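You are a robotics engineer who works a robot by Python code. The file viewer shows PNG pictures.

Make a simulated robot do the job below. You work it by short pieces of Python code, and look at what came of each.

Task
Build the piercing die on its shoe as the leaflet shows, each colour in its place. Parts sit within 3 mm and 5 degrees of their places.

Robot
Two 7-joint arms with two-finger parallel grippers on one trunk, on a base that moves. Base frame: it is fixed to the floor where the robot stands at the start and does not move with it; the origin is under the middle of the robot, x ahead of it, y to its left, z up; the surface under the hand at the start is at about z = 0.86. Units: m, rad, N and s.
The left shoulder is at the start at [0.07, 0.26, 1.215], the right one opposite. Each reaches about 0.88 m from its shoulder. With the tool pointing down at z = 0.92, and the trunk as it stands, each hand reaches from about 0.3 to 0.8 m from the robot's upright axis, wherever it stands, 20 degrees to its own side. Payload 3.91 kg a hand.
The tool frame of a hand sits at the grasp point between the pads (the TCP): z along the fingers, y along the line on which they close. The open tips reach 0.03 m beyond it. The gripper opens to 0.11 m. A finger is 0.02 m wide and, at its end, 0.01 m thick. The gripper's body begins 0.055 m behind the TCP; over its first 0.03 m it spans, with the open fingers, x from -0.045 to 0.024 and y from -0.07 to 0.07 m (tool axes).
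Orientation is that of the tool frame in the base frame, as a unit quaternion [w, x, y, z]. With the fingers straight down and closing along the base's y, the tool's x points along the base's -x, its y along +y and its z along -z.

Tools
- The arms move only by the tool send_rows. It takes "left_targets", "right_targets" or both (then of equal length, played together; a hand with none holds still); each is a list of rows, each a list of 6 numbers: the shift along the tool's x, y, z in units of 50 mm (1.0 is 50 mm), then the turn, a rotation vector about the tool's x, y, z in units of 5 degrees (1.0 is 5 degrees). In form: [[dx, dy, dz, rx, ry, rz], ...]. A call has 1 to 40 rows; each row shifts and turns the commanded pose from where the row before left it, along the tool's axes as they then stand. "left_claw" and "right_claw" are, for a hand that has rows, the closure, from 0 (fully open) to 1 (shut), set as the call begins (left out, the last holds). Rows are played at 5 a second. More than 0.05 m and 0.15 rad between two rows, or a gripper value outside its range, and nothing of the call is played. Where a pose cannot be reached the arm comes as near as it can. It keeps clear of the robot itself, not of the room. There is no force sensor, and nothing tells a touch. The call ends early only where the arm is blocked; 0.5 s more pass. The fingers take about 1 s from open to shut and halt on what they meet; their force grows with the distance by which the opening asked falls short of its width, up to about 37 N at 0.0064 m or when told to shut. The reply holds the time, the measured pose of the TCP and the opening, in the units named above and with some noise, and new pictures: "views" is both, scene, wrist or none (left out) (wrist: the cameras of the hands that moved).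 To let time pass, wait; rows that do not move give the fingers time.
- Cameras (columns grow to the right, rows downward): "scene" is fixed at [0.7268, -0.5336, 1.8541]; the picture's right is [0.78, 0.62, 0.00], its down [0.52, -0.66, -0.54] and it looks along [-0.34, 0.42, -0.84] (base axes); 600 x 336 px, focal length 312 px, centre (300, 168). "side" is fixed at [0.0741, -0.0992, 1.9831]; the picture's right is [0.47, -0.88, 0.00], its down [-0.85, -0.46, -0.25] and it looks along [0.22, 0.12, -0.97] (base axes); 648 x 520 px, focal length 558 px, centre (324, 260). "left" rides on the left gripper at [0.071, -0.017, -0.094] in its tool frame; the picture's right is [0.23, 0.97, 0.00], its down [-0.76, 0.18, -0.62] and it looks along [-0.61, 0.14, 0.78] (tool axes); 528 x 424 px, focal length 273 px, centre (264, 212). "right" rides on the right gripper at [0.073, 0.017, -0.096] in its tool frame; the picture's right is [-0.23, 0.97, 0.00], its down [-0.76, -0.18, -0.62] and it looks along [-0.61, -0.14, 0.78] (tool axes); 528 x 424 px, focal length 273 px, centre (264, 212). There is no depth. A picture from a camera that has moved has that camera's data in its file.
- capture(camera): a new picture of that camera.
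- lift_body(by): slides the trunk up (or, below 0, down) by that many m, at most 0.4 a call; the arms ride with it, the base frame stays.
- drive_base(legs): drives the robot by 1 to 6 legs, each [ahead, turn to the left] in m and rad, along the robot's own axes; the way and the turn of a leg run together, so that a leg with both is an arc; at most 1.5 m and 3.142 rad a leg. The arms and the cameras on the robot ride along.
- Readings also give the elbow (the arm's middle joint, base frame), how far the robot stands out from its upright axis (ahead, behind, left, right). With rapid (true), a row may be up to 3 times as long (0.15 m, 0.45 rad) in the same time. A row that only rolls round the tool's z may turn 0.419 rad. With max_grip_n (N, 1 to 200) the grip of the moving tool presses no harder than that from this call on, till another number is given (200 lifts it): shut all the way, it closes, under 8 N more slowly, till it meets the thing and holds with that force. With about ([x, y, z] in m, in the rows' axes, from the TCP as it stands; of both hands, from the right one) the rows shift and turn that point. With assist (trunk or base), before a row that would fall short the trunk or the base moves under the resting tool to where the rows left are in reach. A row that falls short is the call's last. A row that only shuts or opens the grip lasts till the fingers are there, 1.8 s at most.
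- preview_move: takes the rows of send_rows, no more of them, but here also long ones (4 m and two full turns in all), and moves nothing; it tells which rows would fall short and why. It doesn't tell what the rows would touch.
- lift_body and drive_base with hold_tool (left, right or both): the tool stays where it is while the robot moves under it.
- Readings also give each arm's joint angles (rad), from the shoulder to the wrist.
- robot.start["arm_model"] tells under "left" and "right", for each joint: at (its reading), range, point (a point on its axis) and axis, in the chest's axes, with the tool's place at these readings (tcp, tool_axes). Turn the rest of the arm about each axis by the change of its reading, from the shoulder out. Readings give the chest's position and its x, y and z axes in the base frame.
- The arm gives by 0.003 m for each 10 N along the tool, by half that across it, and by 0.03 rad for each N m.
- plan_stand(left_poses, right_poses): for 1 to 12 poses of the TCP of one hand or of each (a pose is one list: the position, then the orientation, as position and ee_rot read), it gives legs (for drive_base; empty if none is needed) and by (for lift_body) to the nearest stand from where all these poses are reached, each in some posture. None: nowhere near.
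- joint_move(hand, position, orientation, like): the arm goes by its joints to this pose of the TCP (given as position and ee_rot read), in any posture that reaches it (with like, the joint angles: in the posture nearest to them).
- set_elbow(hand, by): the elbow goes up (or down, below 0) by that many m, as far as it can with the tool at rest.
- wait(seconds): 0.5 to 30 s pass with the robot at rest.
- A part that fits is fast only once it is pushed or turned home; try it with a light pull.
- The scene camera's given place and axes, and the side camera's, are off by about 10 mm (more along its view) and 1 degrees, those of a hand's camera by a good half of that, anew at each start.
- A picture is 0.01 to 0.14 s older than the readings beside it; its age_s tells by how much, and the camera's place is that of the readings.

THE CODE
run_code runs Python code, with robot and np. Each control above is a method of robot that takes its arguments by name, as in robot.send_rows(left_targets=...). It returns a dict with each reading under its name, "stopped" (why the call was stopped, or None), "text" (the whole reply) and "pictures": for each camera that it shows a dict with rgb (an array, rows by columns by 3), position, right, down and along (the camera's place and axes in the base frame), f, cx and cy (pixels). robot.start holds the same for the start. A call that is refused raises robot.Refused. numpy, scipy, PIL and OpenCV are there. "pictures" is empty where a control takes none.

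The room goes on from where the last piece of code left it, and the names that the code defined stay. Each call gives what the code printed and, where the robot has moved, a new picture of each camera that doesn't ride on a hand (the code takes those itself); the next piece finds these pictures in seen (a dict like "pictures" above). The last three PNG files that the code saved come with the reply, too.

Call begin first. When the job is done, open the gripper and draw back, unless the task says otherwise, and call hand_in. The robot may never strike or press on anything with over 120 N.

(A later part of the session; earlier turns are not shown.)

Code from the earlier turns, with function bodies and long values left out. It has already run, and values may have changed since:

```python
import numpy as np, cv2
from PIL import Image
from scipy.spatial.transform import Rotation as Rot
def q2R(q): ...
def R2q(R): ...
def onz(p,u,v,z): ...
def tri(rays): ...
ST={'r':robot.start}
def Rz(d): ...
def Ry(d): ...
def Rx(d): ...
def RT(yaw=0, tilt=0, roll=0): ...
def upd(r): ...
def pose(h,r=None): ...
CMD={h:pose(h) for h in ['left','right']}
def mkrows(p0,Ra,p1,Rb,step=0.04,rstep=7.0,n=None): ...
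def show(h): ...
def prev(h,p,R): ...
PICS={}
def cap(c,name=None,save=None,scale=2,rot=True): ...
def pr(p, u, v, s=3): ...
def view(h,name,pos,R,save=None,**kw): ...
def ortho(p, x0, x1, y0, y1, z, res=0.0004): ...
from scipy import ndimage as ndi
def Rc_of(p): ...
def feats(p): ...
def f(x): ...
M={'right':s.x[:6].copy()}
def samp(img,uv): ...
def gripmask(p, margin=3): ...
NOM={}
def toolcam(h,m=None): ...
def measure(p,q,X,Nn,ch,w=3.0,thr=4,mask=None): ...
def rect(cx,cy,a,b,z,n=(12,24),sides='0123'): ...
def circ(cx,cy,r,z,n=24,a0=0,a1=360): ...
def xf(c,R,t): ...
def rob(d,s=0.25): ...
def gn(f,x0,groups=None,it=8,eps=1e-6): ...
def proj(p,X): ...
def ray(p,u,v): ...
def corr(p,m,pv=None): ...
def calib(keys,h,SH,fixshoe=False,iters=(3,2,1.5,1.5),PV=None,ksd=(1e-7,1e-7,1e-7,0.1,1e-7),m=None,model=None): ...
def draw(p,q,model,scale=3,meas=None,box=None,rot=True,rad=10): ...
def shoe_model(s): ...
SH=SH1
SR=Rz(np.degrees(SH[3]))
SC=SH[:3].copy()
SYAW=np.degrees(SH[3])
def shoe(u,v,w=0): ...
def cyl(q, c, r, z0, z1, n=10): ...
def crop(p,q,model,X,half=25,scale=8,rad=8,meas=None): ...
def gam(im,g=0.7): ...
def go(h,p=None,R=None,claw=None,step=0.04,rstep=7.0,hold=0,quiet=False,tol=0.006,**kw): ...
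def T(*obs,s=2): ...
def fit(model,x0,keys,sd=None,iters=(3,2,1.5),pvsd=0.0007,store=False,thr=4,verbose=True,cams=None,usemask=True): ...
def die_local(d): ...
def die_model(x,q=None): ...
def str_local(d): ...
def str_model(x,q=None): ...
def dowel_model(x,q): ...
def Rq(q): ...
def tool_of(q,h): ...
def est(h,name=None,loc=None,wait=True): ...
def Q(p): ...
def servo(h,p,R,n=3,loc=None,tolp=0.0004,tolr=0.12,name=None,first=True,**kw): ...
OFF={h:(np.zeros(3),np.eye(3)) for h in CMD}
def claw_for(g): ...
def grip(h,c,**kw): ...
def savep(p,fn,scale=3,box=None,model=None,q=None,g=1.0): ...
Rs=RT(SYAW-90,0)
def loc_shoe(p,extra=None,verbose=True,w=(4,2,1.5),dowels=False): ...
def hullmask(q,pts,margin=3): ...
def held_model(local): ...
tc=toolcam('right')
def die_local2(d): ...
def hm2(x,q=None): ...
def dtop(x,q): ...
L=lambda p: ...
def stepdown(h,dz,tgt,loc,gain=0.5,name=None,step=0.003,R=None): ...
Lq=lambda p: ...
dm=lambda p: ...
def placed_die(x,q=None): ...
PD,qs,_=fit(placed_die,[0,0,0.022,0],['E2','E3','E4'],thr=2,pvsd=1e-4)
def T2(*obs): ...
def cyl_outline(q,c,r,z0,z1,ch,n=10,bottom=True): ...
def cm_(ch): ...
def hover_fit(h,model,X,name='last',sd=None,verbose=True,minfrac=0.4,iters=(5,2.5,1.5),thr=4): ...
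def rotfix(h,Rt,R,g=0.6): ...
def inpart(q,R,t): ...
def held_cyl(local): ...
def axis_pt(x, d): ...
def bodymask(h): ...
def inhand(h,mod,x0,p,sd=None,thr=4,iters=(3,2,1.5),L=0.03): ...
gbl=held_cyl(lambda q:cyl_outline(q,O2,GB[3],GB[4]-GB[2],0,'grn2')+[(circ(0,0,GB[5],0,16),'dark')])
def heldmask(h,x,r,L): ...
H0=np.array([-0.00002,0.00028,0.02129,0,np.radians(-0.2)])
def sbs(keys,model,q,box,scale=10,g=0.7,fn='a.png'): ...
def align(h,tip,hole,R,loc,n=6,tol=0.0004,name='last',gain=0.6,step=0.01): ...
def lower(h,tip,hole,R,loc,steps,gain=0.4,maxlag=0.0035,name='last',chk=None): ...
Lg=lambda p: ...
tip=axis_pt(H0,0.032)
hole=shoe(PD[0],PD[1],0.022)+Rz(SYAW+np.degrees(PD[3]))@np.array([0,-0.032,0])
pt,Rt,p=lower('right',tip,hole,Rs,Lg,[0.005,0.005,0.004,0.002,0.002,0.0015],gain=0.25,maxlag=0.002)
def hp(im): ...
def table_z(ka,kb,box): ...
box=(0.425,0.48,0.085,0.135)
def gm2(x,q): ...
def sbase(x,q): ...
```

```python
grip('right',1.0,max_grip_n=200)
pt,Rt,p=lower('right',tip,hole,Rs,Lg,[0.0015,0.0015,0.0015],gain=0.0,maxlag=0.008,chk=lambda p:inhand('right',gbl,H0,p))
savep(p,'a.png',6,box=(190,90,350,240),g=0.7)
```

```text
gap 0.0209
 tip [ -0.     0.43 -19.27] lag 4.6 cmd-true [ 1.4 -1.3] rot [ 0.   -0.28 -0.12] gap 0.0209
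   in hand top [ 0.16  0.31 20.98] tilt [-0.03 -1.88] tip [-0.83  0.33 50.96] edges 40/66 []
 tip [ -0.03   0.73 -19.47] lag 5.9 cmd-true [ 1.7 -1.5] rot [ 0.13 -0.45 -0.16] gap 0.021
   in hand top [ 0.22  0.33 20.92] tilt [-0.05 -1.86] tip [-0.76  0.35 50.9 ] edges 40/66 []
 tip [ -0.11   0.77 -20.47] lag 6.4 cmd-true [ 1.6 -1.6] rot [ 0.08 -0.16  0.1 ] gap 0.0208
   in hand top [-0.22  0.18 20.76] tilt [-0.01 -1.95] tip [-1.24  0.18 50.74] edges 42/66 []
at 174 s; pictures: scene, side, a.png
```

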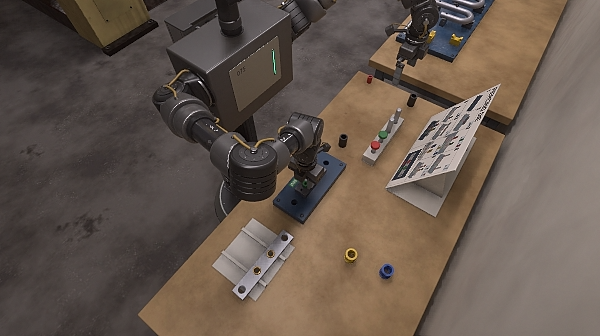

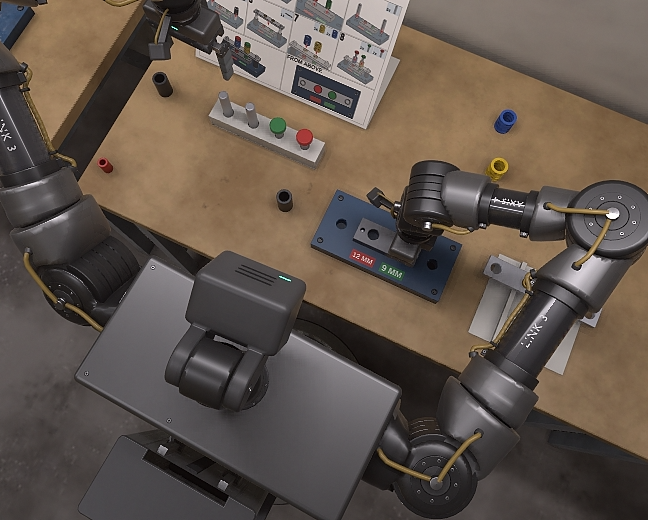

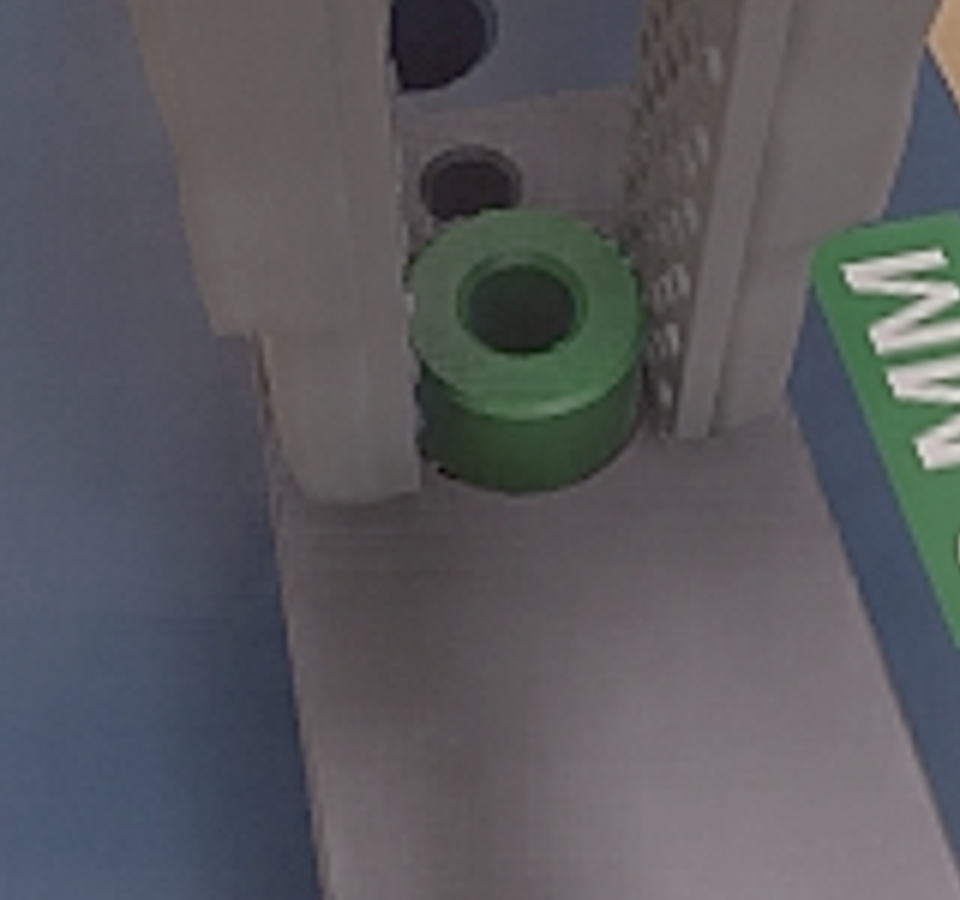

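```python
def release(h,lag,gap,up=0.05):
    if lag>0: go(h,CMD[h][0]+[0,0,lag],step=0.003,quiet=True,tol=0.012)
    grip(h,claw_for(gap))
    go(h,CMD[h][0]+[0,0,up],step=0.01)
release('right',0.006,0.04)
OFF['right']=(np.array([0,0,0.001]),np.eye(3))
dm2=lambda p:dm(p)|hullmask(Q(p),[shoe(u,v,w) for u in(-.012,.012) for v in(-.044,.044) for w in(0,0.037)])
Ls=lambda p:loc_shoe(p,dm2(p))
go('right',shoe(0,-0.04,0.10),Rs,claw=0); est('right','F1',loc=Ls)
go('right',shoe(0.05,-0.02,0.10),RT(-177,10)); est('right','F2',loc=Ls)
go('right',shoe(0.0,-0.07,0.10),RT(-267,10)); est('right','F3',loc=Ls)
go('right',shoe(0.0,-0.04,0.11),RT(-177,0)); go('right',shoe(0.0,-0.04,0.11),RT(-87,0))
go('right',shoe(-0.05,-0.03,0.10),RT(-15,10)); est('right','F4',loc=Ls)
def btop(x,q):
    c=shoe(x[0],x[1],x[2]); d=np.array(q['position'][:2])-c[:2]; a=np.degrees(np.arctan2(d[1],d[0]))
    return [(circ(c[0],c[1],x[3]-0.001,c[2],10,a+125,a+235),'rgb'),(cyl(q,c,x[3],SC[2]+0.024,c[2]-0.003,6),'rgb')]
x,qs,_=fit(btop,[0,-0.032,0.035,0.0109],['F1','F2','F3','F4'])
Image.fromarray(gam(np.hstack([crop(PICS[k],q,btop(x,q),shoe(*x[:3])-[0,0,0.005],25,8) for k,q in zip(['F1','F2','F3','F4'],qs)]))).save('a.png')
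PD2,qs,_=fit(lambda x,q:[placed_die(x)[i] for i in(0,2,3)],PD,['F1','F2','F3','F4'],thr=2,pvsd=1e-4)
```

```text
gap 0.0401
right pos [ 0.4107 -0.105   0.9935] err mm [ 0.2 -0.9 -0.5] rot err deg [-0.24 -0.15  0.09] gap 0.0401 t 177.3
right pos [ 0.409 -0.111  0.988] err mm [-0.7  0.1 -1. ] rot err deg [-0.32 -0.17  0.13] gap 0.1099 t 178.2
  loc d [ 0.05 -0.68  0.36] sd [0.05 0.09 0.13] n [62, 20, 30, 0, 19] mad 0.13
right pos [ 0.4592 -0.091   0.9879] err mm [ 0.6 -2.5 -1.1] rot err deg [-0.18 -0.13  0.12] gap 0.1099 t 181.8
  loc d [0.28 0.89 0.24] sd [0.09 0.09 0.11] n [83, 9, 11, 9, 14] mad 0.18
right pos [ 0.4099 -0.1418  0.9897] err mm [-1.4 -0.7  0.7] rot err deg [-0.34 -0.34 -0.18] gap 0.1099 t 185.3
  loc d [ 0.07 -0.88 -0.41] sd [0.04 0.1  0.12] n [90, 30, 30, 0, 20] mad 0.10
right pos [ 0.4084 -0.1131  0.9976] err mm [-1.3 -2.  -1.4] rot err deg [ 0.   -0.11 -0.02] gap 0.1099 t 188.9
right pos [ 0.41   -0.1122  0.9981] err mm [ 0.3 -1.1 -0.9] rot err deg [-0.24 -0.25 -0.  ] gap 0.1099 t 192.1
right pos [ 0.3563 -0.104   0.9888] err mm [-2.9 -0.1 -0.2] rot err deg [-0.02 -0.29  0.24] gap 0.1099 t 194.6
  loc d [ 0.03 -0.67  0.17] sd [0.07 0.06 0.13] n [68, 30, 30, 24, 24] mad 0.21
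fit [ -0.39 -32.7   33.61  11.29] sd [0.14 0.14 0.23 0.07] mad 0.43 n 88
fit [ 0.12 -0.46 21.39 -0.68] sd [0.07 0.07 0.1  1.13] mad 0.37 n 239
at 195 s; pictures: scene, side, a.png
```

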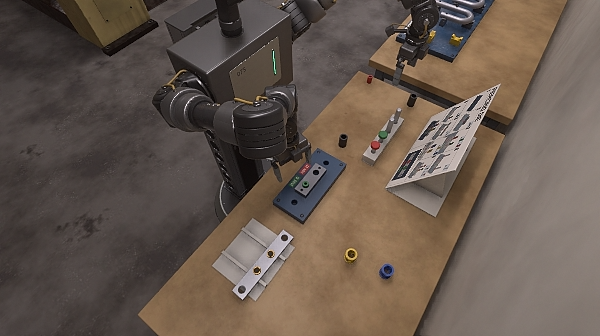

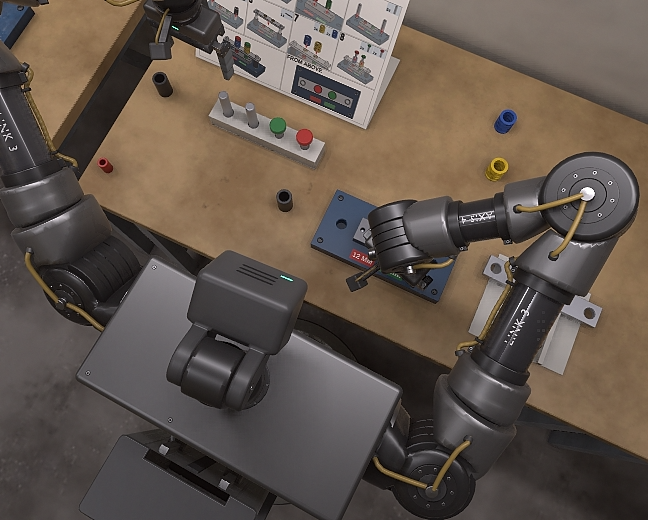

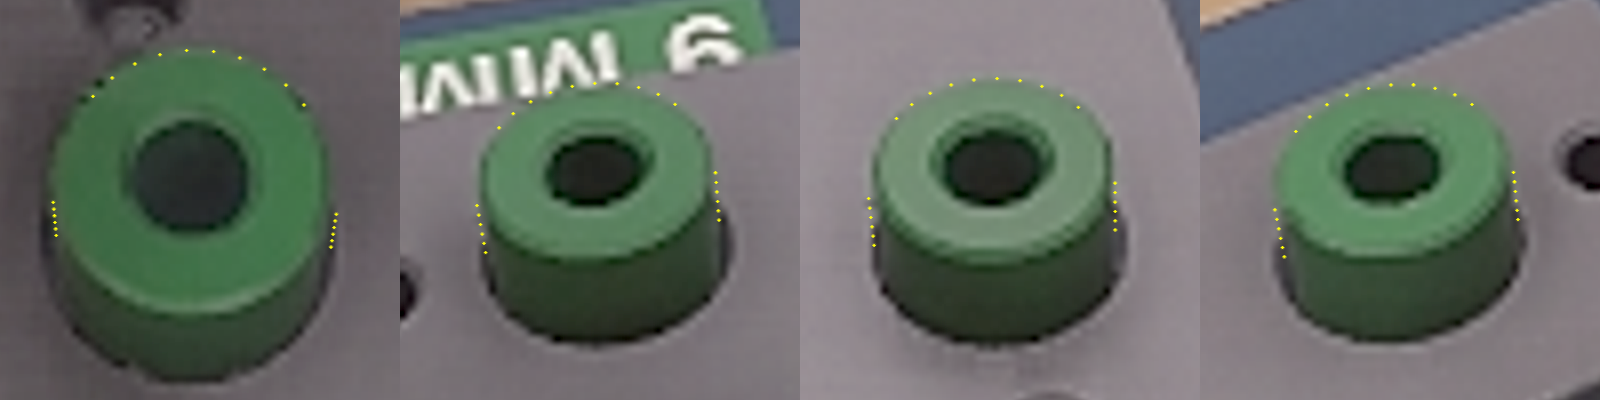

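```python
PD=PD2.copy(); PD[2]=0.0215
go('right',shoe(-0.02,-0.05,0.18),RT(-90,0))
go('right',[0.40,-0.45,1.12],RT(-120,0))
prev('left',[0.42,0.1,1.10],RT(-90,0))
go('left',[0.42,0.15,1.12],RT(-90,0))
keysL=[]
def lv(n,*a,**k):
    view('left',n,*a,**k); keysL.append(n); print(ST['r']['left_joint angles'])
lv('L1',shoe(0,0.05,0.18),RT(-87,0),'a.png')
lv('L2',shoe(0,0.02,0.12),RT(-87,0))
lv('L3',shoe(-0.01,0.02,0.15),RT(-45,0))
```

```text
right pos [ 0.3905 -0.1216  1.0695] err mm [0.2 0.6 0.5] rot err deg [-0.08  0.08 -0.16] gap 0.1099 t 197.6
right pos [ 0.3981 -0.4497  1.1199] err mm [-1.9  0.3 -0.1] rot err deg [-0.14 -0.21 -0.25] gap 0.1099 t 200.0
every row is in reach
left pos [0.4197 0.149  1.1223] err mm [-0.3 -1.   2.3] rot err deg [ 0.08 -0.08  0.49] gap 0.11 t 203.5
left pos [ 0.4049 -0.0216  1.0693] err mm [ 0.1 -0.3  0.3] rot err deg [-0.25  0.07  0.16] gap 0.11 t 205.6
[2.197, -0.065, -1.906, 1.911, -0.998, 0.468, 2.061]
left pos [ 0.4077 -0.0523  1.0118] err mm [ 1.2 -1.1  2.8] rot err deg [-0.25  0.07  0.16] gap 0.11 t 207.1
[2.089, -0.175, -1.977, 1.831, -0.956, 0.372, 2.072]
left pos [ 0.3993 -0.0527  1.0413] err mm [ 2.8 -0.9  2.3] rot err deg [-0.09 -0.21  0.23] gap 0.11 t 209.2
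[2.089, -0.145, -1.85, 1.848, -1.084, 0.394, 2.806]
at 210 s; pictures: scene, side, a.png
```

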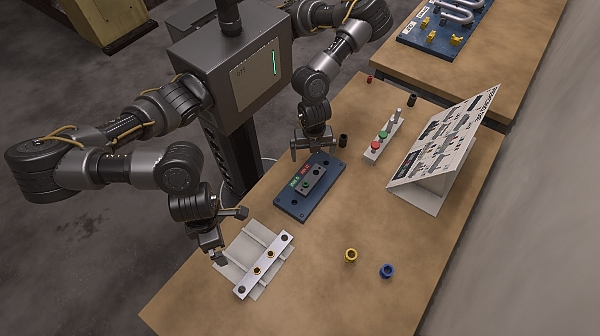

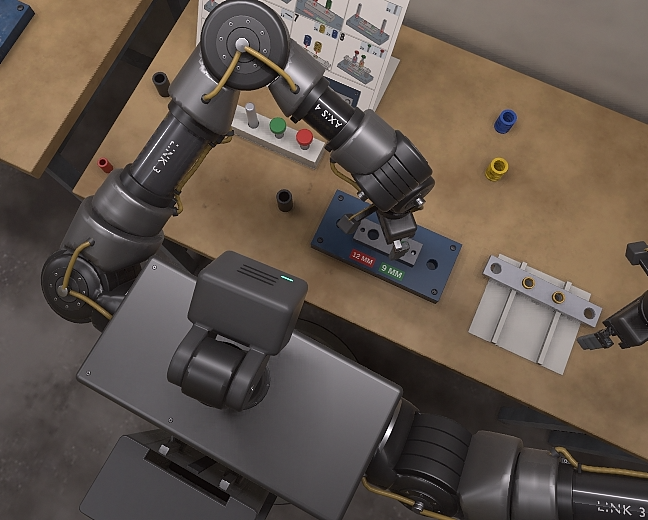

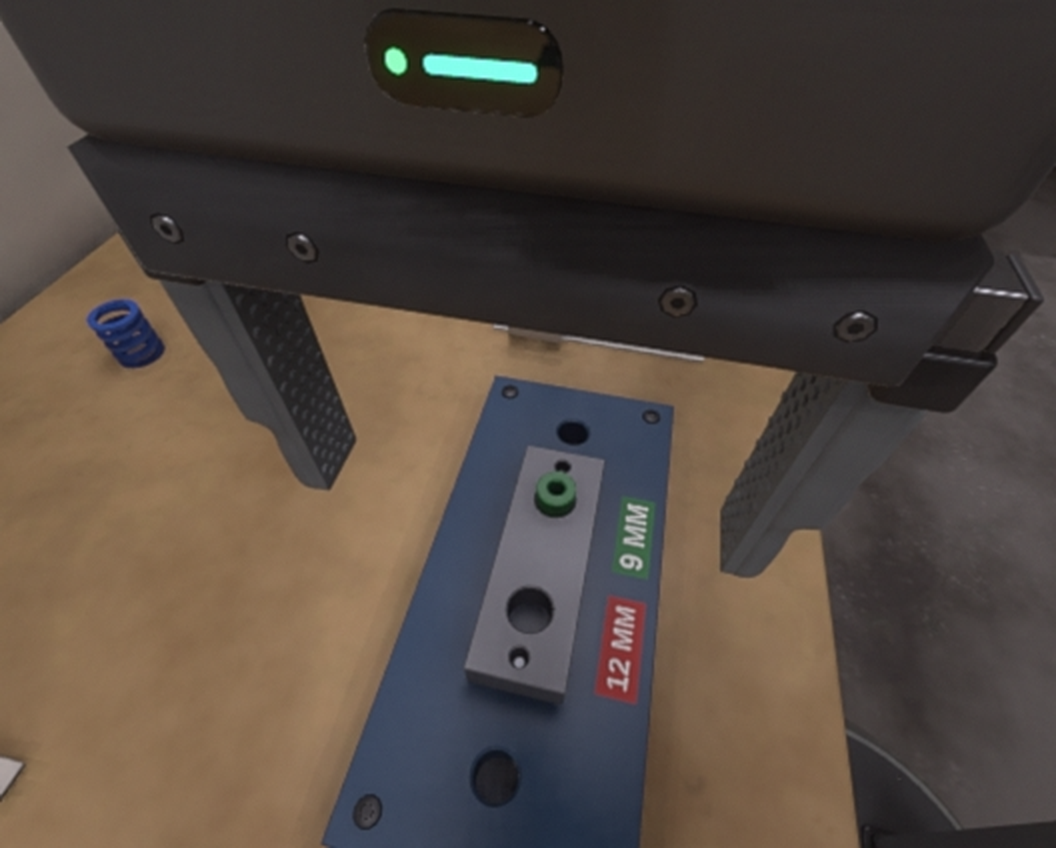

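```python
lv('L4',shoe(-0.03,0.03,0.13),RT(-50,15))
lv('L5',shoe(0,0.06,0.13),RT(-87,20))
lv('L6',shoe(0,0.02,0.16),RT(-135,0))
lv('L7',shoe(0.01,0.0,0.16),RT(-177,0))
lv('L8',shoe(0.01,0.03,0.12),RT(-177,0,15))
lv('L9',shoe(0.04,0.0,0.12),RT(-177,12))
lv('L10',shoe(0.01,-0.01,0.16),RT(-225,0))
lv('L11',shoe(0.0,-0.03,0.18),RT(-267,0))
lv('L12',shoe(0.0,0.03,0.11),RT(-267,0))
lv('L13',shoe(0.0,0.0,0.14),RT(-267,-15))
lv('L14',shoe(-0.01,0.0,0.15),RT(-310,0))
lv('L15',shoe(-0.02,0.0,0.13),RT(-350,0))
for h in ['right','left']:
    ks=[k for k,p in PICS.items() if p['cam']==h]
    ts=[PICS[k]['tR'].T@(PICS[k]['position']-PICS[k]['tp']) for k in ks]
    Rm=Rot.from_matrix([PICS[k]['tR'].T@Rc_of(PICS[k]) for k in ks]).mean().as_matrix()
    print(h,len(ks),np.mean(ts,0),NOM[h][0],np.degrees(Rot.from_matrix(Rm@NOM[h][1].T).as_rotvec()))
    if h=='left': NOM[h]=(np.mean(ts,0),Rm)
ims=[ortho(PICS[k],0.33,0.49,-0.22,0.08,SC[2],0.0006) for k in keysL]
Image.fromarray(np.vstack([np.hstack(ims[i:i+3]) for i in range(0,15,3)])).save('a.png')
```

```text
left pos [ 0.3759 -0.0448  1.0219] err mm [-0.1 -1.9  2.9] rot err deg [-0.2  -0.27 -0.27] gap 0.11 t 210.8
[2.049, -0.061, -1.829, 2.147, -1.012, -0.009, 2.911]
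left pos [ 0.4042 -0.0125  1.0214] err mm [-0.1 -1.2  2.4] rot err deg [-0.27 -0.38  0.03] gap 0.11 t 213.0
[1.962, 0.185, -1.868, 2.126, -0.859, 0.061, 2.021]
left pos [ 0.4064 -0.0517  1.0528] err mm [-0.1 -0.5  3.8] rot err deg [ 0.    0.   -0.18] gap 0.11 t 215.7
[2.178, -0.154, -1.937, 1.833, -0.962, 0.464, 1.234]
left pos [ 0.4177 -0.0728  1.05  ] err mm [ 0.2 -2.1  1. ] rot err deg [-0.01  0.23 -0.36] gap 0.11 t 217.9
[2.231, -0.23, -2.033, 1.747, -0.84, 0.531, 0.503]
left pos [ 0.4139 -0.042   1.0111] err mm [-2.  -1.3  2.1] rot err deg [-0.06 -0.2  -0.08] gap 0.11 t 219.7
[2.091, -0.002, -2.047, 1.997, -0.698, 0.169, 0.499]
left pos [ 0.4474 -0.0676  1.0121] err mm [-0.1  1.4  3.1] rot err deg [-0.11  0.17  0.35] gap 0.11 t 221.4
[2.072, -0.23, -2.135, 1.525, -0.824, 0.719, 0.323]
left pos [ 0.4185 -0.0805  1.0514] err mm [0.4 0.1 2.4] rot err deg [-0.06  0.15  0.08] gap 0.11 t 224.1
[2.283, -0.274, -2.105, 1.73, -0.728, 0.567, -0.293]
left pos [ 0.4085 -0.1018  1.0709] err mm [-0.7 -0.6  1.9] rot err deg [ 0.08 -0.08 -0.25] gap 0.11 t 226.3
[2.299, -0.3, -2.03, 1.681, -0.796, 0.614, -1.025]
left pos [ 0.404  -0.0445  0.9989] err mm [-1.9 -3.3 -0.1] rot err deg [ 0.08 -0.08 -0.08] gap 0.11 t 228.1
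[2.168, -0.216, -2.115, 1.878, -0.766, 0.372, -1.005]
left pos [ 0.4069 -0.0741  1.0315] err mm [-0.6 -2.9  2.5] rot err deg [0.12 0.16 0.08] gap 0.11 t 229.8
[2.15, -0.079, -2.033, 1.937, -0.661, 0.241, -1.009]
left pos [ 0.3984 -0.0734  1.0422] err mm [ 0.8 -1.7  3.2] rot err deg [-0.16 -0.2   0.05] gap 0.11 t 232.1
[2.278, -0.258, -2.075, 1.824, -0.73, 0.494, -1.716]
left pos [ 0.3873 -0.0735  1.0216] err mm [-0.3 -1.2  2.6] rot err deg [-0.22 -0.13 -0.24] gap 0.11 t 234.4
[2.229, -0.269, -2.066, 1.85, -0.749, 0.433, -2.396]
right 43 [ 0.0726  0.017  -0.0952] [ 0.0728  0.0169 -0.0954] [-0.0042 -0.0094  0.0044]
left 19 [ 0.0711 -0.0166 -0.0934] [ 0.0718 -0.0166 -0.094 ] [-0.0189  0.0032  0.0261]
at 235 s; pictures: scene, side, a.png
```

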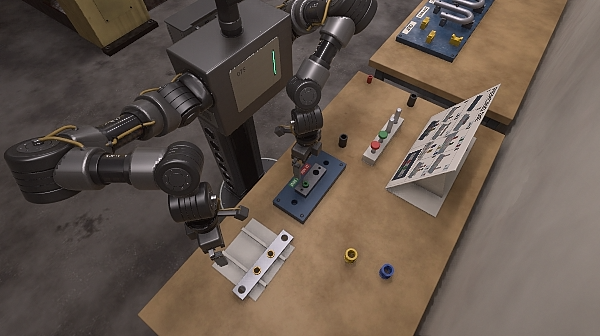

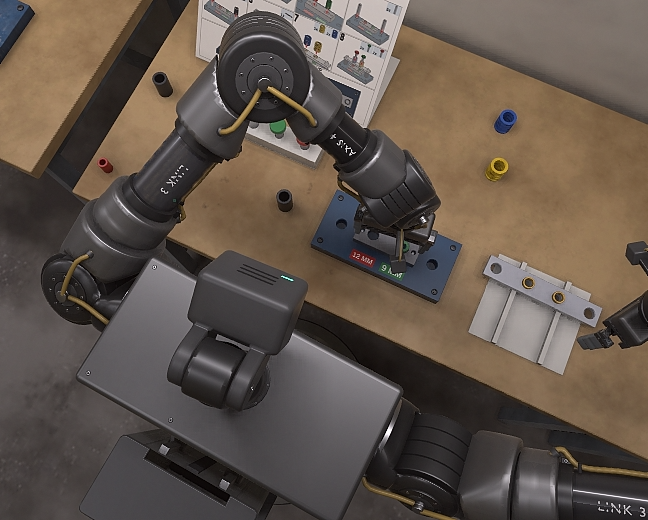

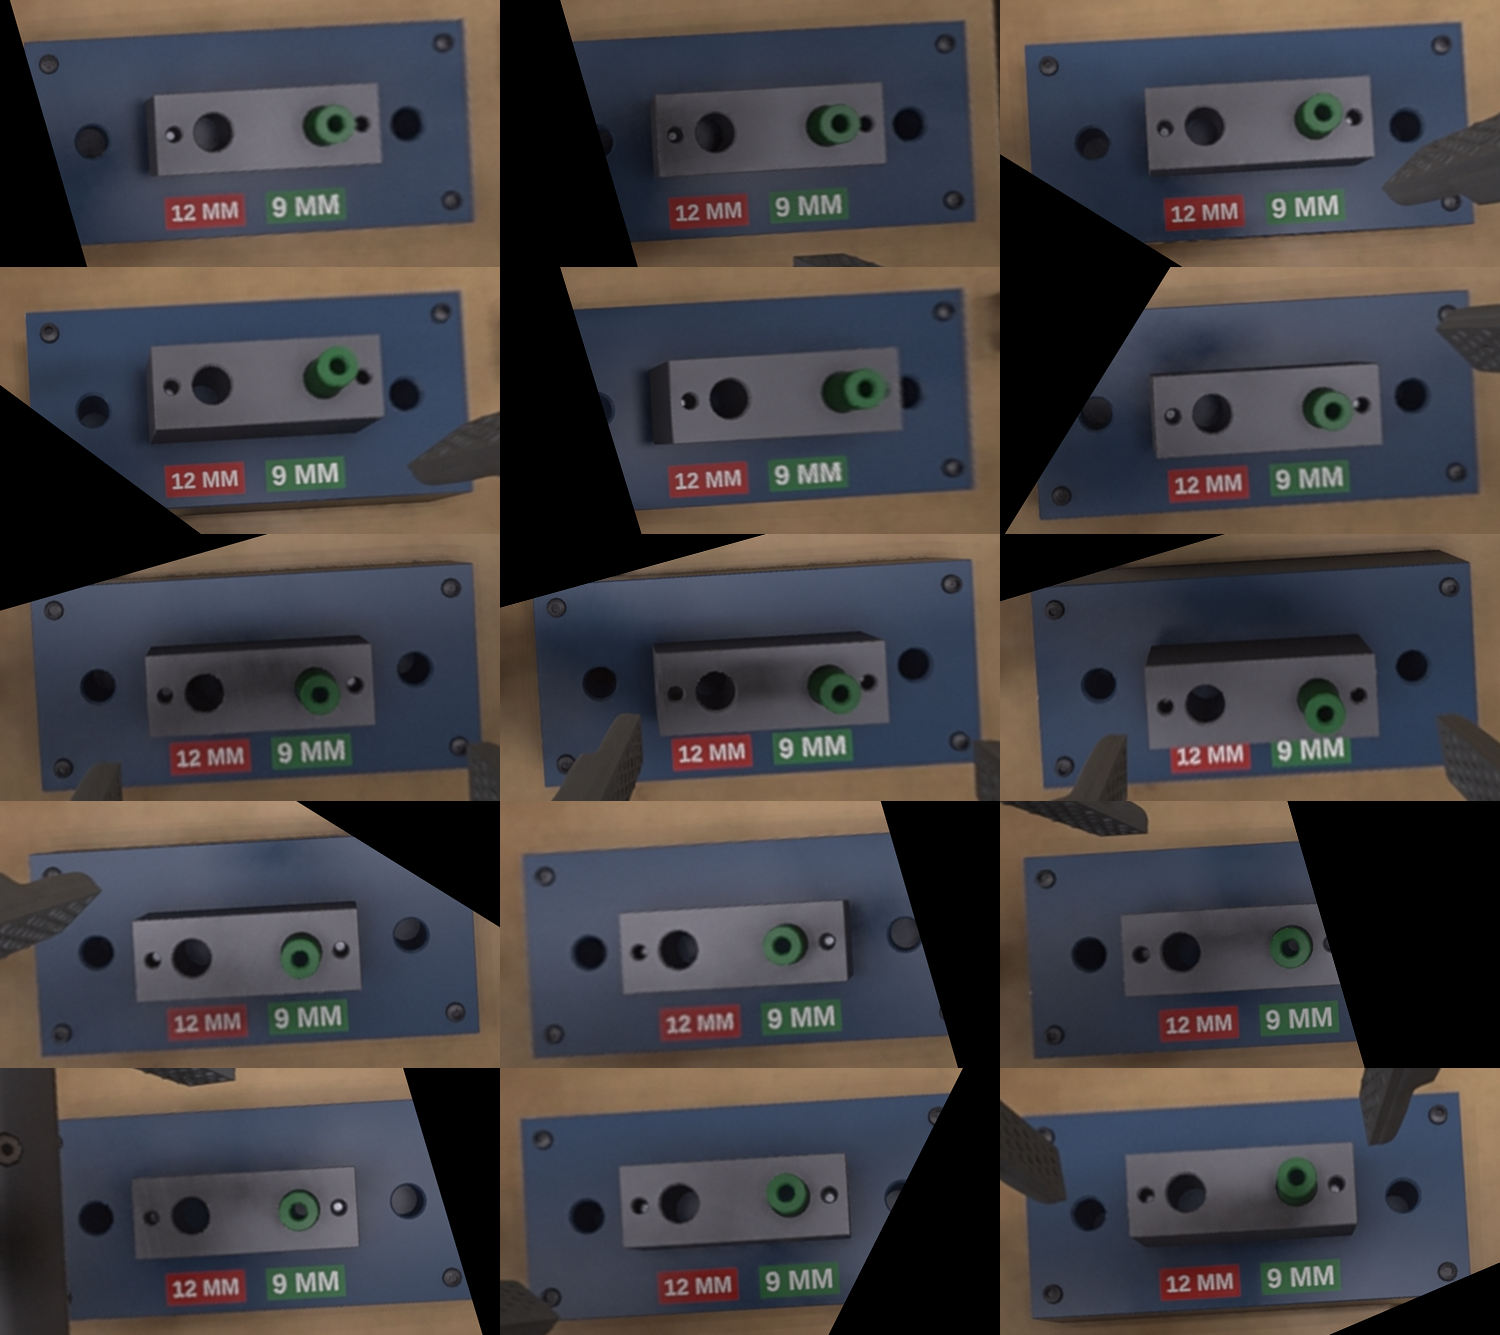

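```python
_gm=gripmask
gripmask=lambda p,margin=3:_gm(p,margin)|dm2(p)
m,_,PVL,ME=calib(keysL,'left',SH,fixshoe=True,iters=(7,5,3,2),ksd=[1e-7]*5); M['left']=m
m2,SH2,PVL2,ME=calib(keysL,'left',SH,fixshoe=False,iters=(2,1.5),ksd=(.02,.02,.02,.1,.1),PV=PVL)
m,_,PVL,ME=calib(keysL,'left',SH,fixshoe=True,iters=(2,1.5),ksd=(.02,.02,.02,.1,.1),PV=PVL); M['left']=m
gripmask=_gm
print(np.round(PVL[:,:3]*1000,1).T)
for i,k in enumerate(keysL): PICS[k]['pv']=PVL[i]
tl=toolcam('left'); print(tl['position'])
fing=[((np.array([[x,s*0.055,z] for s in(-1,1) for x in (-0.01,0.01) for z in np.arange(-0.03,0.0301,0.005)]),),None)]
savep(PICS['L1'],'a.png',4,model=fing,q=tl,box=(60,110,440,320),g=0.7)
savep(PICS['R16'],'b.png',4,model=fing,q=tc,box=(100,110,480,320),g=0.7)
savep(PICS['L2'],'c.png',4,model=shoe_model(SH)+placed_die(PD),box=(130,0,400,290),g=0.7)
```

```text
m [ -0.7216   0.429  -15.6858] [-0.4608 -0.3101  0.0113] K [-0. -0.  0.] [ 0. -0.] mad 0.22123548185757935 2507
sd [0.2561 0.234  0.1882 0.5354 0.5723 0.3728 0.0001 0.0001 0.0001 0.0001 0.0001 0.0001 0.0001 0.0001]
shoe [407.5433 -71.205  889.0166  54.3733  64.6354 139.8997 -47.9574  31.9595  10.1734  25.1726  99.9471  10.2783   2.1395   1.7995] 3.1153596761313636
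m [ -1.1502   0.2702 -13.4872] [-0.8013 -0.1731 -0.2199] K [-0.4754 -0.0596  1.6917] [-0.0073  0.0023] mad 0.19573792736977527 2489
sd [0.5408 0.9774 1.8549 3.3141 2.8268 3.0785 3.3593 0.7251 3.3639 3.9083 2.9471 0.1869 0.2152 1.4228]
shoe [407.1475 -70.3391 890.2868  59.1185  63.9845 138.533  -47.4267  31.6193  10.0454  24.9109  99.0973  10.216    2.4253   2.3309] 3.3872379219649043
m [ -0.7339   0.2116 -13.5861] [-0.5946 -0.354   0.0047] K [-2.2299 -0.2415  0.4314] [-0.0049  0.0003] mad 0.20477696974859327 2487
sd [0.2588 0.2405 0.9503 2.8075 0.7302 0.3766 2.9176 0.7051 2.8172 3.5387 2.7968 0.0001 0.0001 0.0001]
shoe [407.5433 -71.205  889.0166  54.3733  64.6354 139.8997 -47.9574  31.9595  10.1734  25.1726  99.9471  10.2783   2.1395   1.7995] 3.1153596768496983
[[-0.1 -0.1  1.   0.9  0.4  0.1  1.1 -0.7  1.  -0.3  0.   1.6 -0.2  0.1  0.3]
 [-1.  -0.1 -0.1 -1.1 -0.4 -1.6 -0.6  0.3 -0.5 -0.1 -2.1 -0.8 -0.5 -1.1 -1. ]
 [ 0.3 -0.3  0.5  1.   1.3 -0.2 -1.  -0.3 -0.2  0.1 -0.3 -0.3  0.8 -0.3 -0.6]]
[ 0.079  -0.0192 -0.1042]
at 235 s; pictures: a.png, b.png, c.png
```

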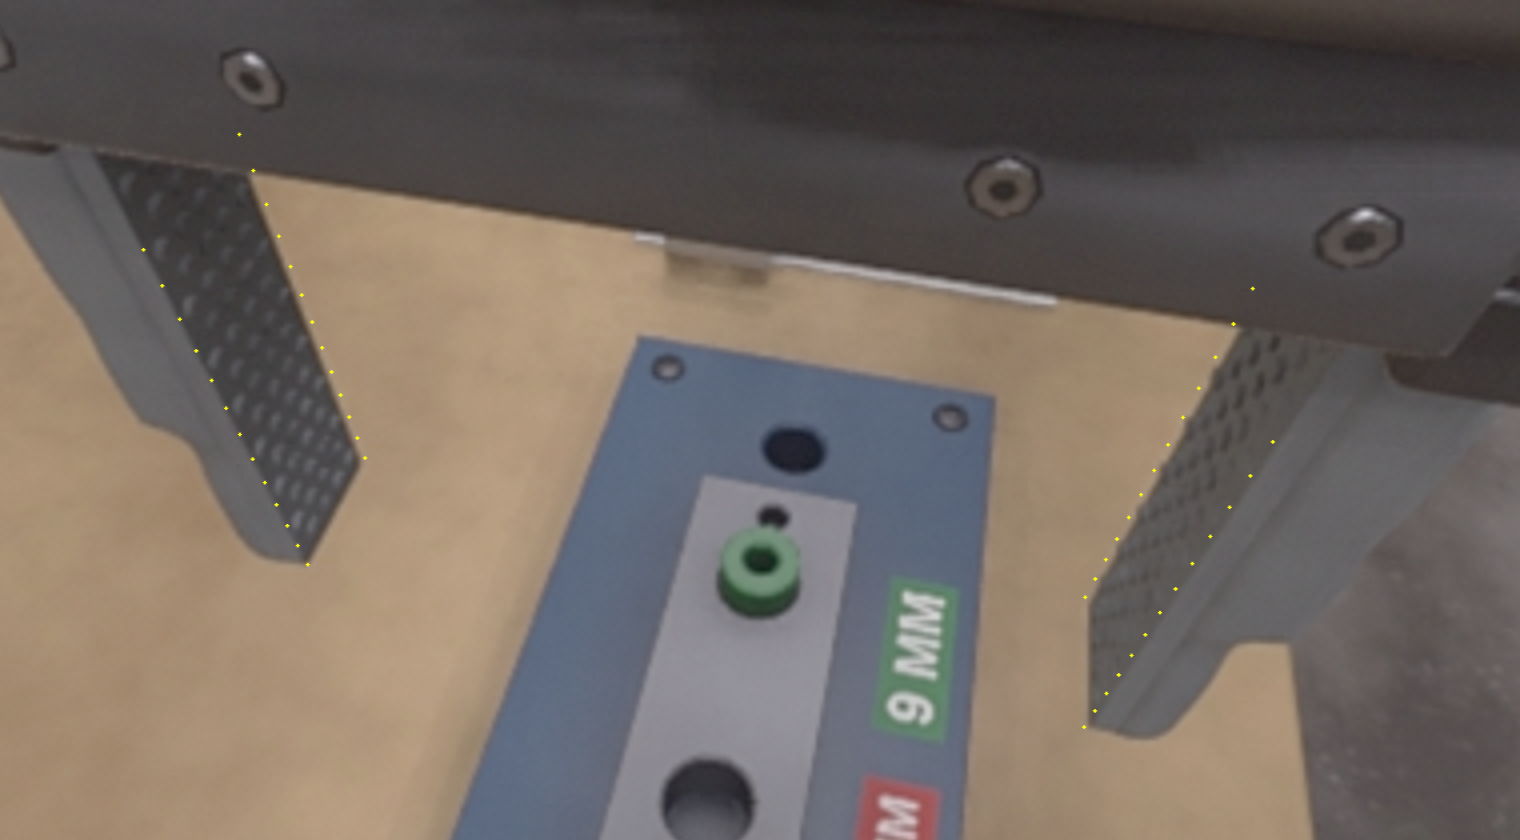

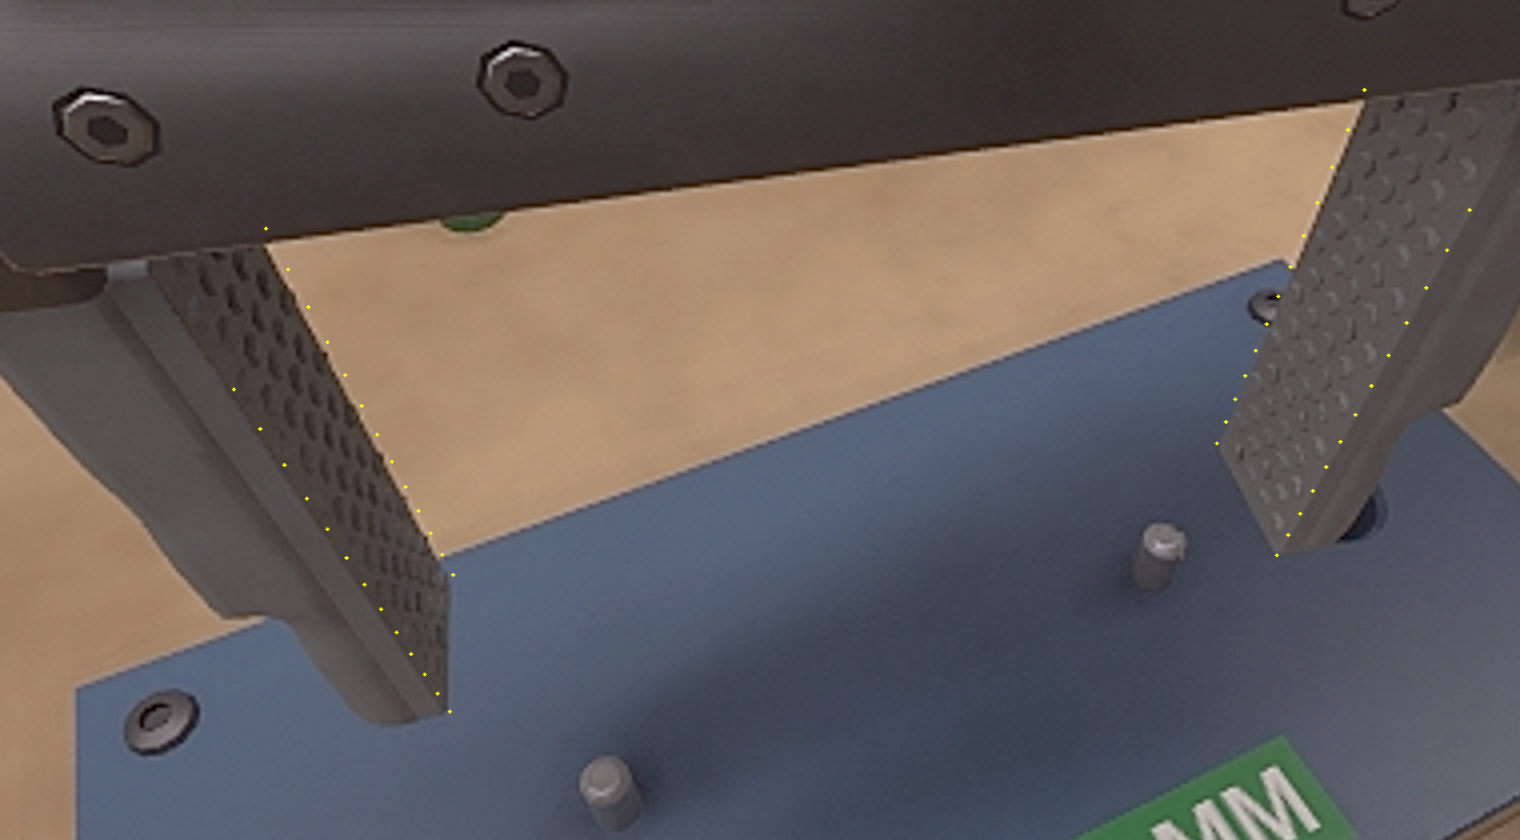

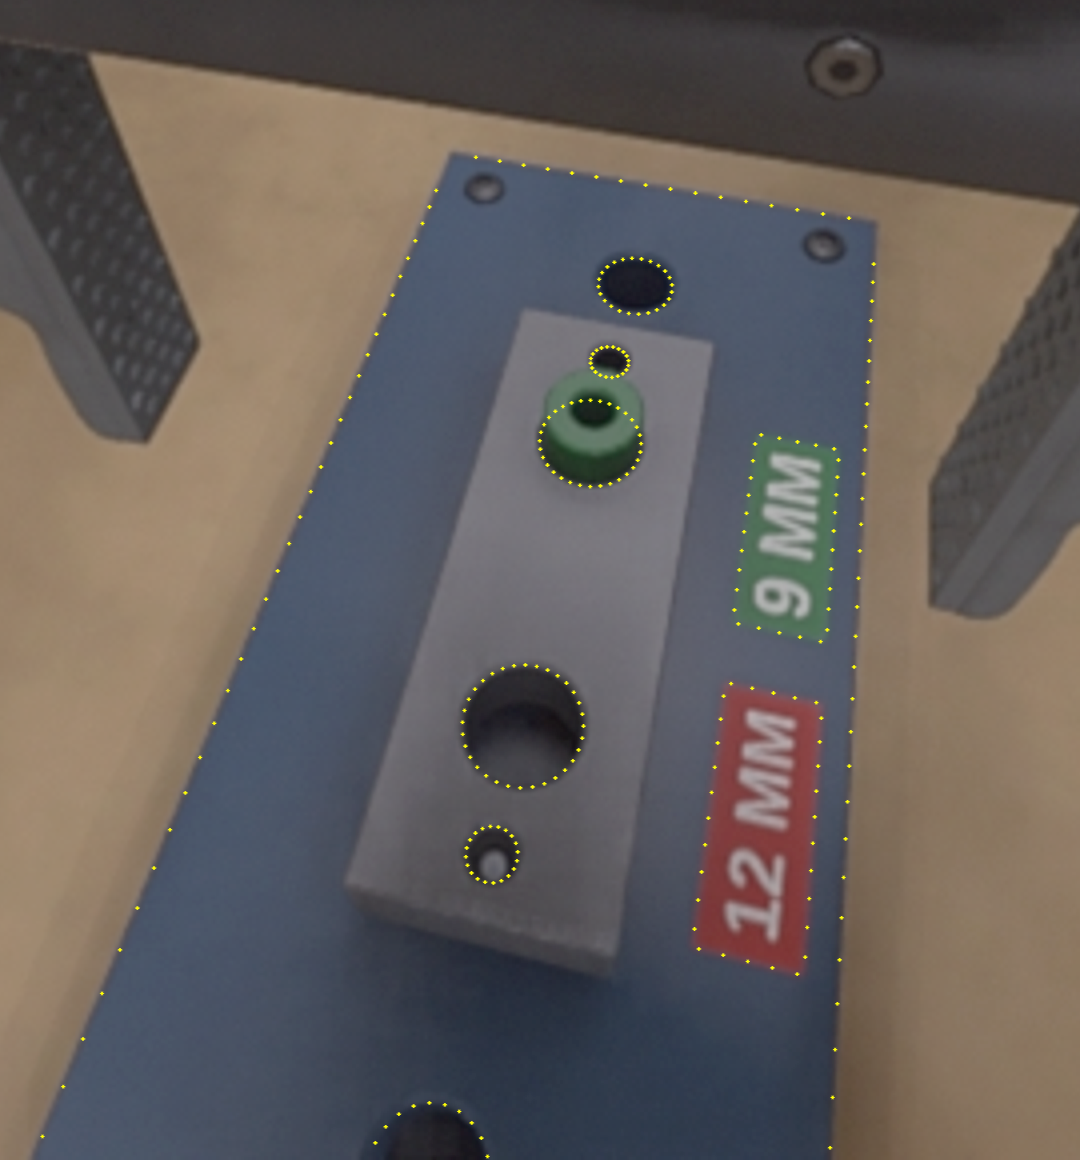

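```python
go('left',shoe(0,0.03,0.18),RT(-267,0),quiet=True); go('left',shoe(0,0.08,0.18),RT(-177,0),quiet=True)
go('left',[0.45,0.20,1.07],RT(-87,0)); est('left','K1')
go('left',[0.47,0.36,1.07],RT(-87,0)); est('left','K2')
go('left',[0.45,0.28,1.06],RT(0,5)); est('left','K3')
go('left',[0.45,0.50,1.05],RT(0,0)); est('left','K4')
go('left',[0.32,0.53,1.03],RT(-20,0)); est('left','K5')
go('left',[0.30,0.53,1.02],RT(-87,0)); est('left','K6')
print(ST['r']['text'])
def two(a,b,fn): Image.fromarray(np.vstack([draw(PICS[k],Q(k),[],2,box=(0,0,528,300)) for k in[a,b]])).save(fn)
two('K1','K2','a.png');two('K3','K4','b.png');two('K5','K6','c.png')
```

```text
left pos [0.4495 0.2008 1.0728] err mm [-0.5  0.8  2.8] rot err deg [-0.25  0.24 -0.08] gap 0.11 t 243.8
left pos [0.471  0.3592 1.0682] err mm [ 1.  -0.8 -1.8] rot err deg [-0.49  0.15 -0.41] gap 0.11 t 245.8
left pos [0.4513 0.2784 1.0621] err mm [ 1.3 -1.6  2.1] rot err deg [-0.23 -0.27 -0.01] gap 0.11 t 249.3
left pos [0.4515 0.4966 1.0521] err mm [ 1.5 -3.4  2.1] rot err deg [ 0.    0.   -0.23] gap 0.11 t 251.7
left pos [0.3807 0.5158 1.0413] err mm [ 60.7 -14.2  11.3] rot err deg [-0.15 -0.21  8.98] gap 0.11 t 253.3
time: 253.3
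left_position: [0.3807, 0.5158, 1.0413]
left_ee_rot: [0.002, 0.096, 0.995, -0.001]
left_finger_gap: 0.11
left_joint angles: [2.615, 1.244, -2.56, 2.046, -1.461, 0.262, 2.04]
left_elbow: [0.1621, 0.6105, 1.3224]
left hand out of reach, approached as far as the arm can: row 3 (row 3: joint 3, 5 at its end (1 is at the shoulder); short by 0.027 m and 0.07 rad)
right_position: [0.3985, -0.4494, 1.1212]
right_ee_rot: [0.004, 0.867, 0.499, 0.002]
right_finger_gap: 0.1099
right_joint angles: [2.641, 1.042, -2.41, 2.094, -1.464, 0.468, -1.754]
right_elbow: [0.1894, -0.5789, 1.386]
left joints allow a turn about the tool's z of: [4.887, -0.873]
trunk travel left (down, up): [-0.725, 0.215]
robot x, y, heading: [0.0021, -0.0009, -0.001]
stands out: [0.475, 0.284, 0.692, 0.659]
chest position: [0.0009, -0.0003, 1.2148]
chest axes: [[1.0, -0.0002, -0.0007], [0.0002, 1.0, 0.0001], [0.0007, -0.0001, 1.0]]
Traceback (most recent call last):
  File "code45", line 7, in <module>
    go('left',[0.32,0.53,1.03],RT(-20,0)); est('left','K5')
    ~~^^^^^^^^^^^^^^^^^^^^^^^^^^^^^^^^^^^
  File "code16", line 21, in go
    print(r['text']); CMD[h]=pose(h); raise RuntimeError('off target')
                                      ^^^^^^^^^^^^^^^^^^^^^^^^^^^^^^^^
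RuntimeError: off target
at 253 s; pictures: scene, side
```

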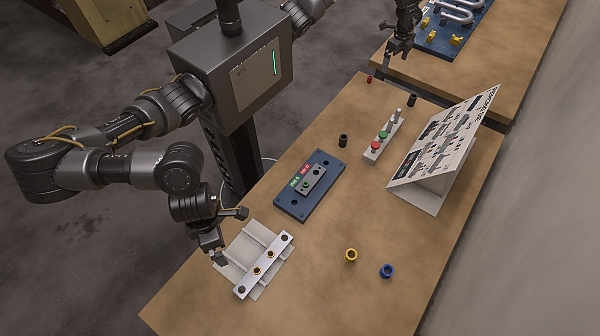

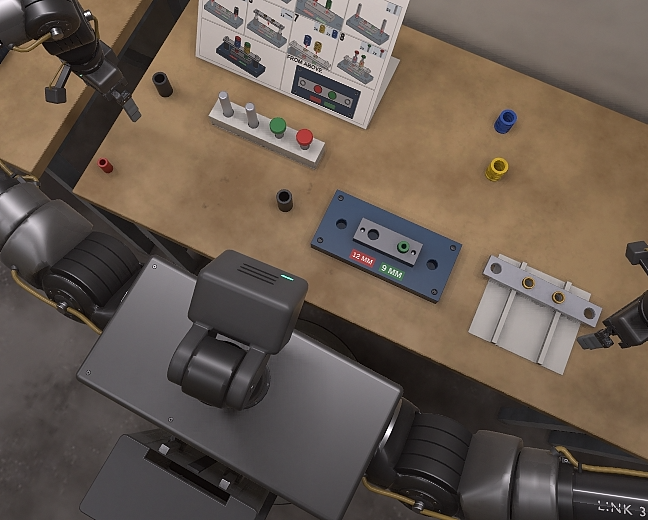

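```python
def two(a,b,fn): Image.fromarray(np.vstack([draw(PICS[k],Q(k),[],2,box=(0,0,528,300)) for k in[a,b]])).save(fn)
two('K1','K2','a.png');two('K3','K4','b.png')
for z in(1.02,0.97,0.915):
    print(z); prev('left',[0.285,0.54,z],RT(-87,0))
print(robot.plan_stand(left_poses=[[0.285,0.54,z]+list(map(float,R2q(RT(-87,0)))) for z in(1.0,0.915)])['text'])
```

```text
1.02
left hand would fall short: row 1, 2, 3, 4, 5, 6, 7, 8, 9, 11 (row 1: joint 3, 5 at its end (1 is at the shoulder); short by 0.009 m and 0.105 rad; another posture of the arm reaches the last pose; with assist the robot looks for a place from which the rows are in reach)
0.97
left hand would fall short: row 1, 2, 3, 4, 5, 6, 7, 8, 9, 11 (row 1: joint 3, 5 at its end (1 is at the shoulder); short by 0.009 m and 0.087 rad; another posture of the arm reaches the last pose; with assist the robot looks for a place from which the rows are in reach)
0.915
left hand would fall short: row 1, 3, 6, 8 (row 1: joint 3, 5 at its end (1 is at the shoulder); short by 0.008 m and 0.052 rad; another posture of the arm reaches the last pose; with assist the robot looks for a place from which the rows are in reach)
legs: []
by: 0.0
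at 253 s; pictures: scene, side, a.png, b.png
```

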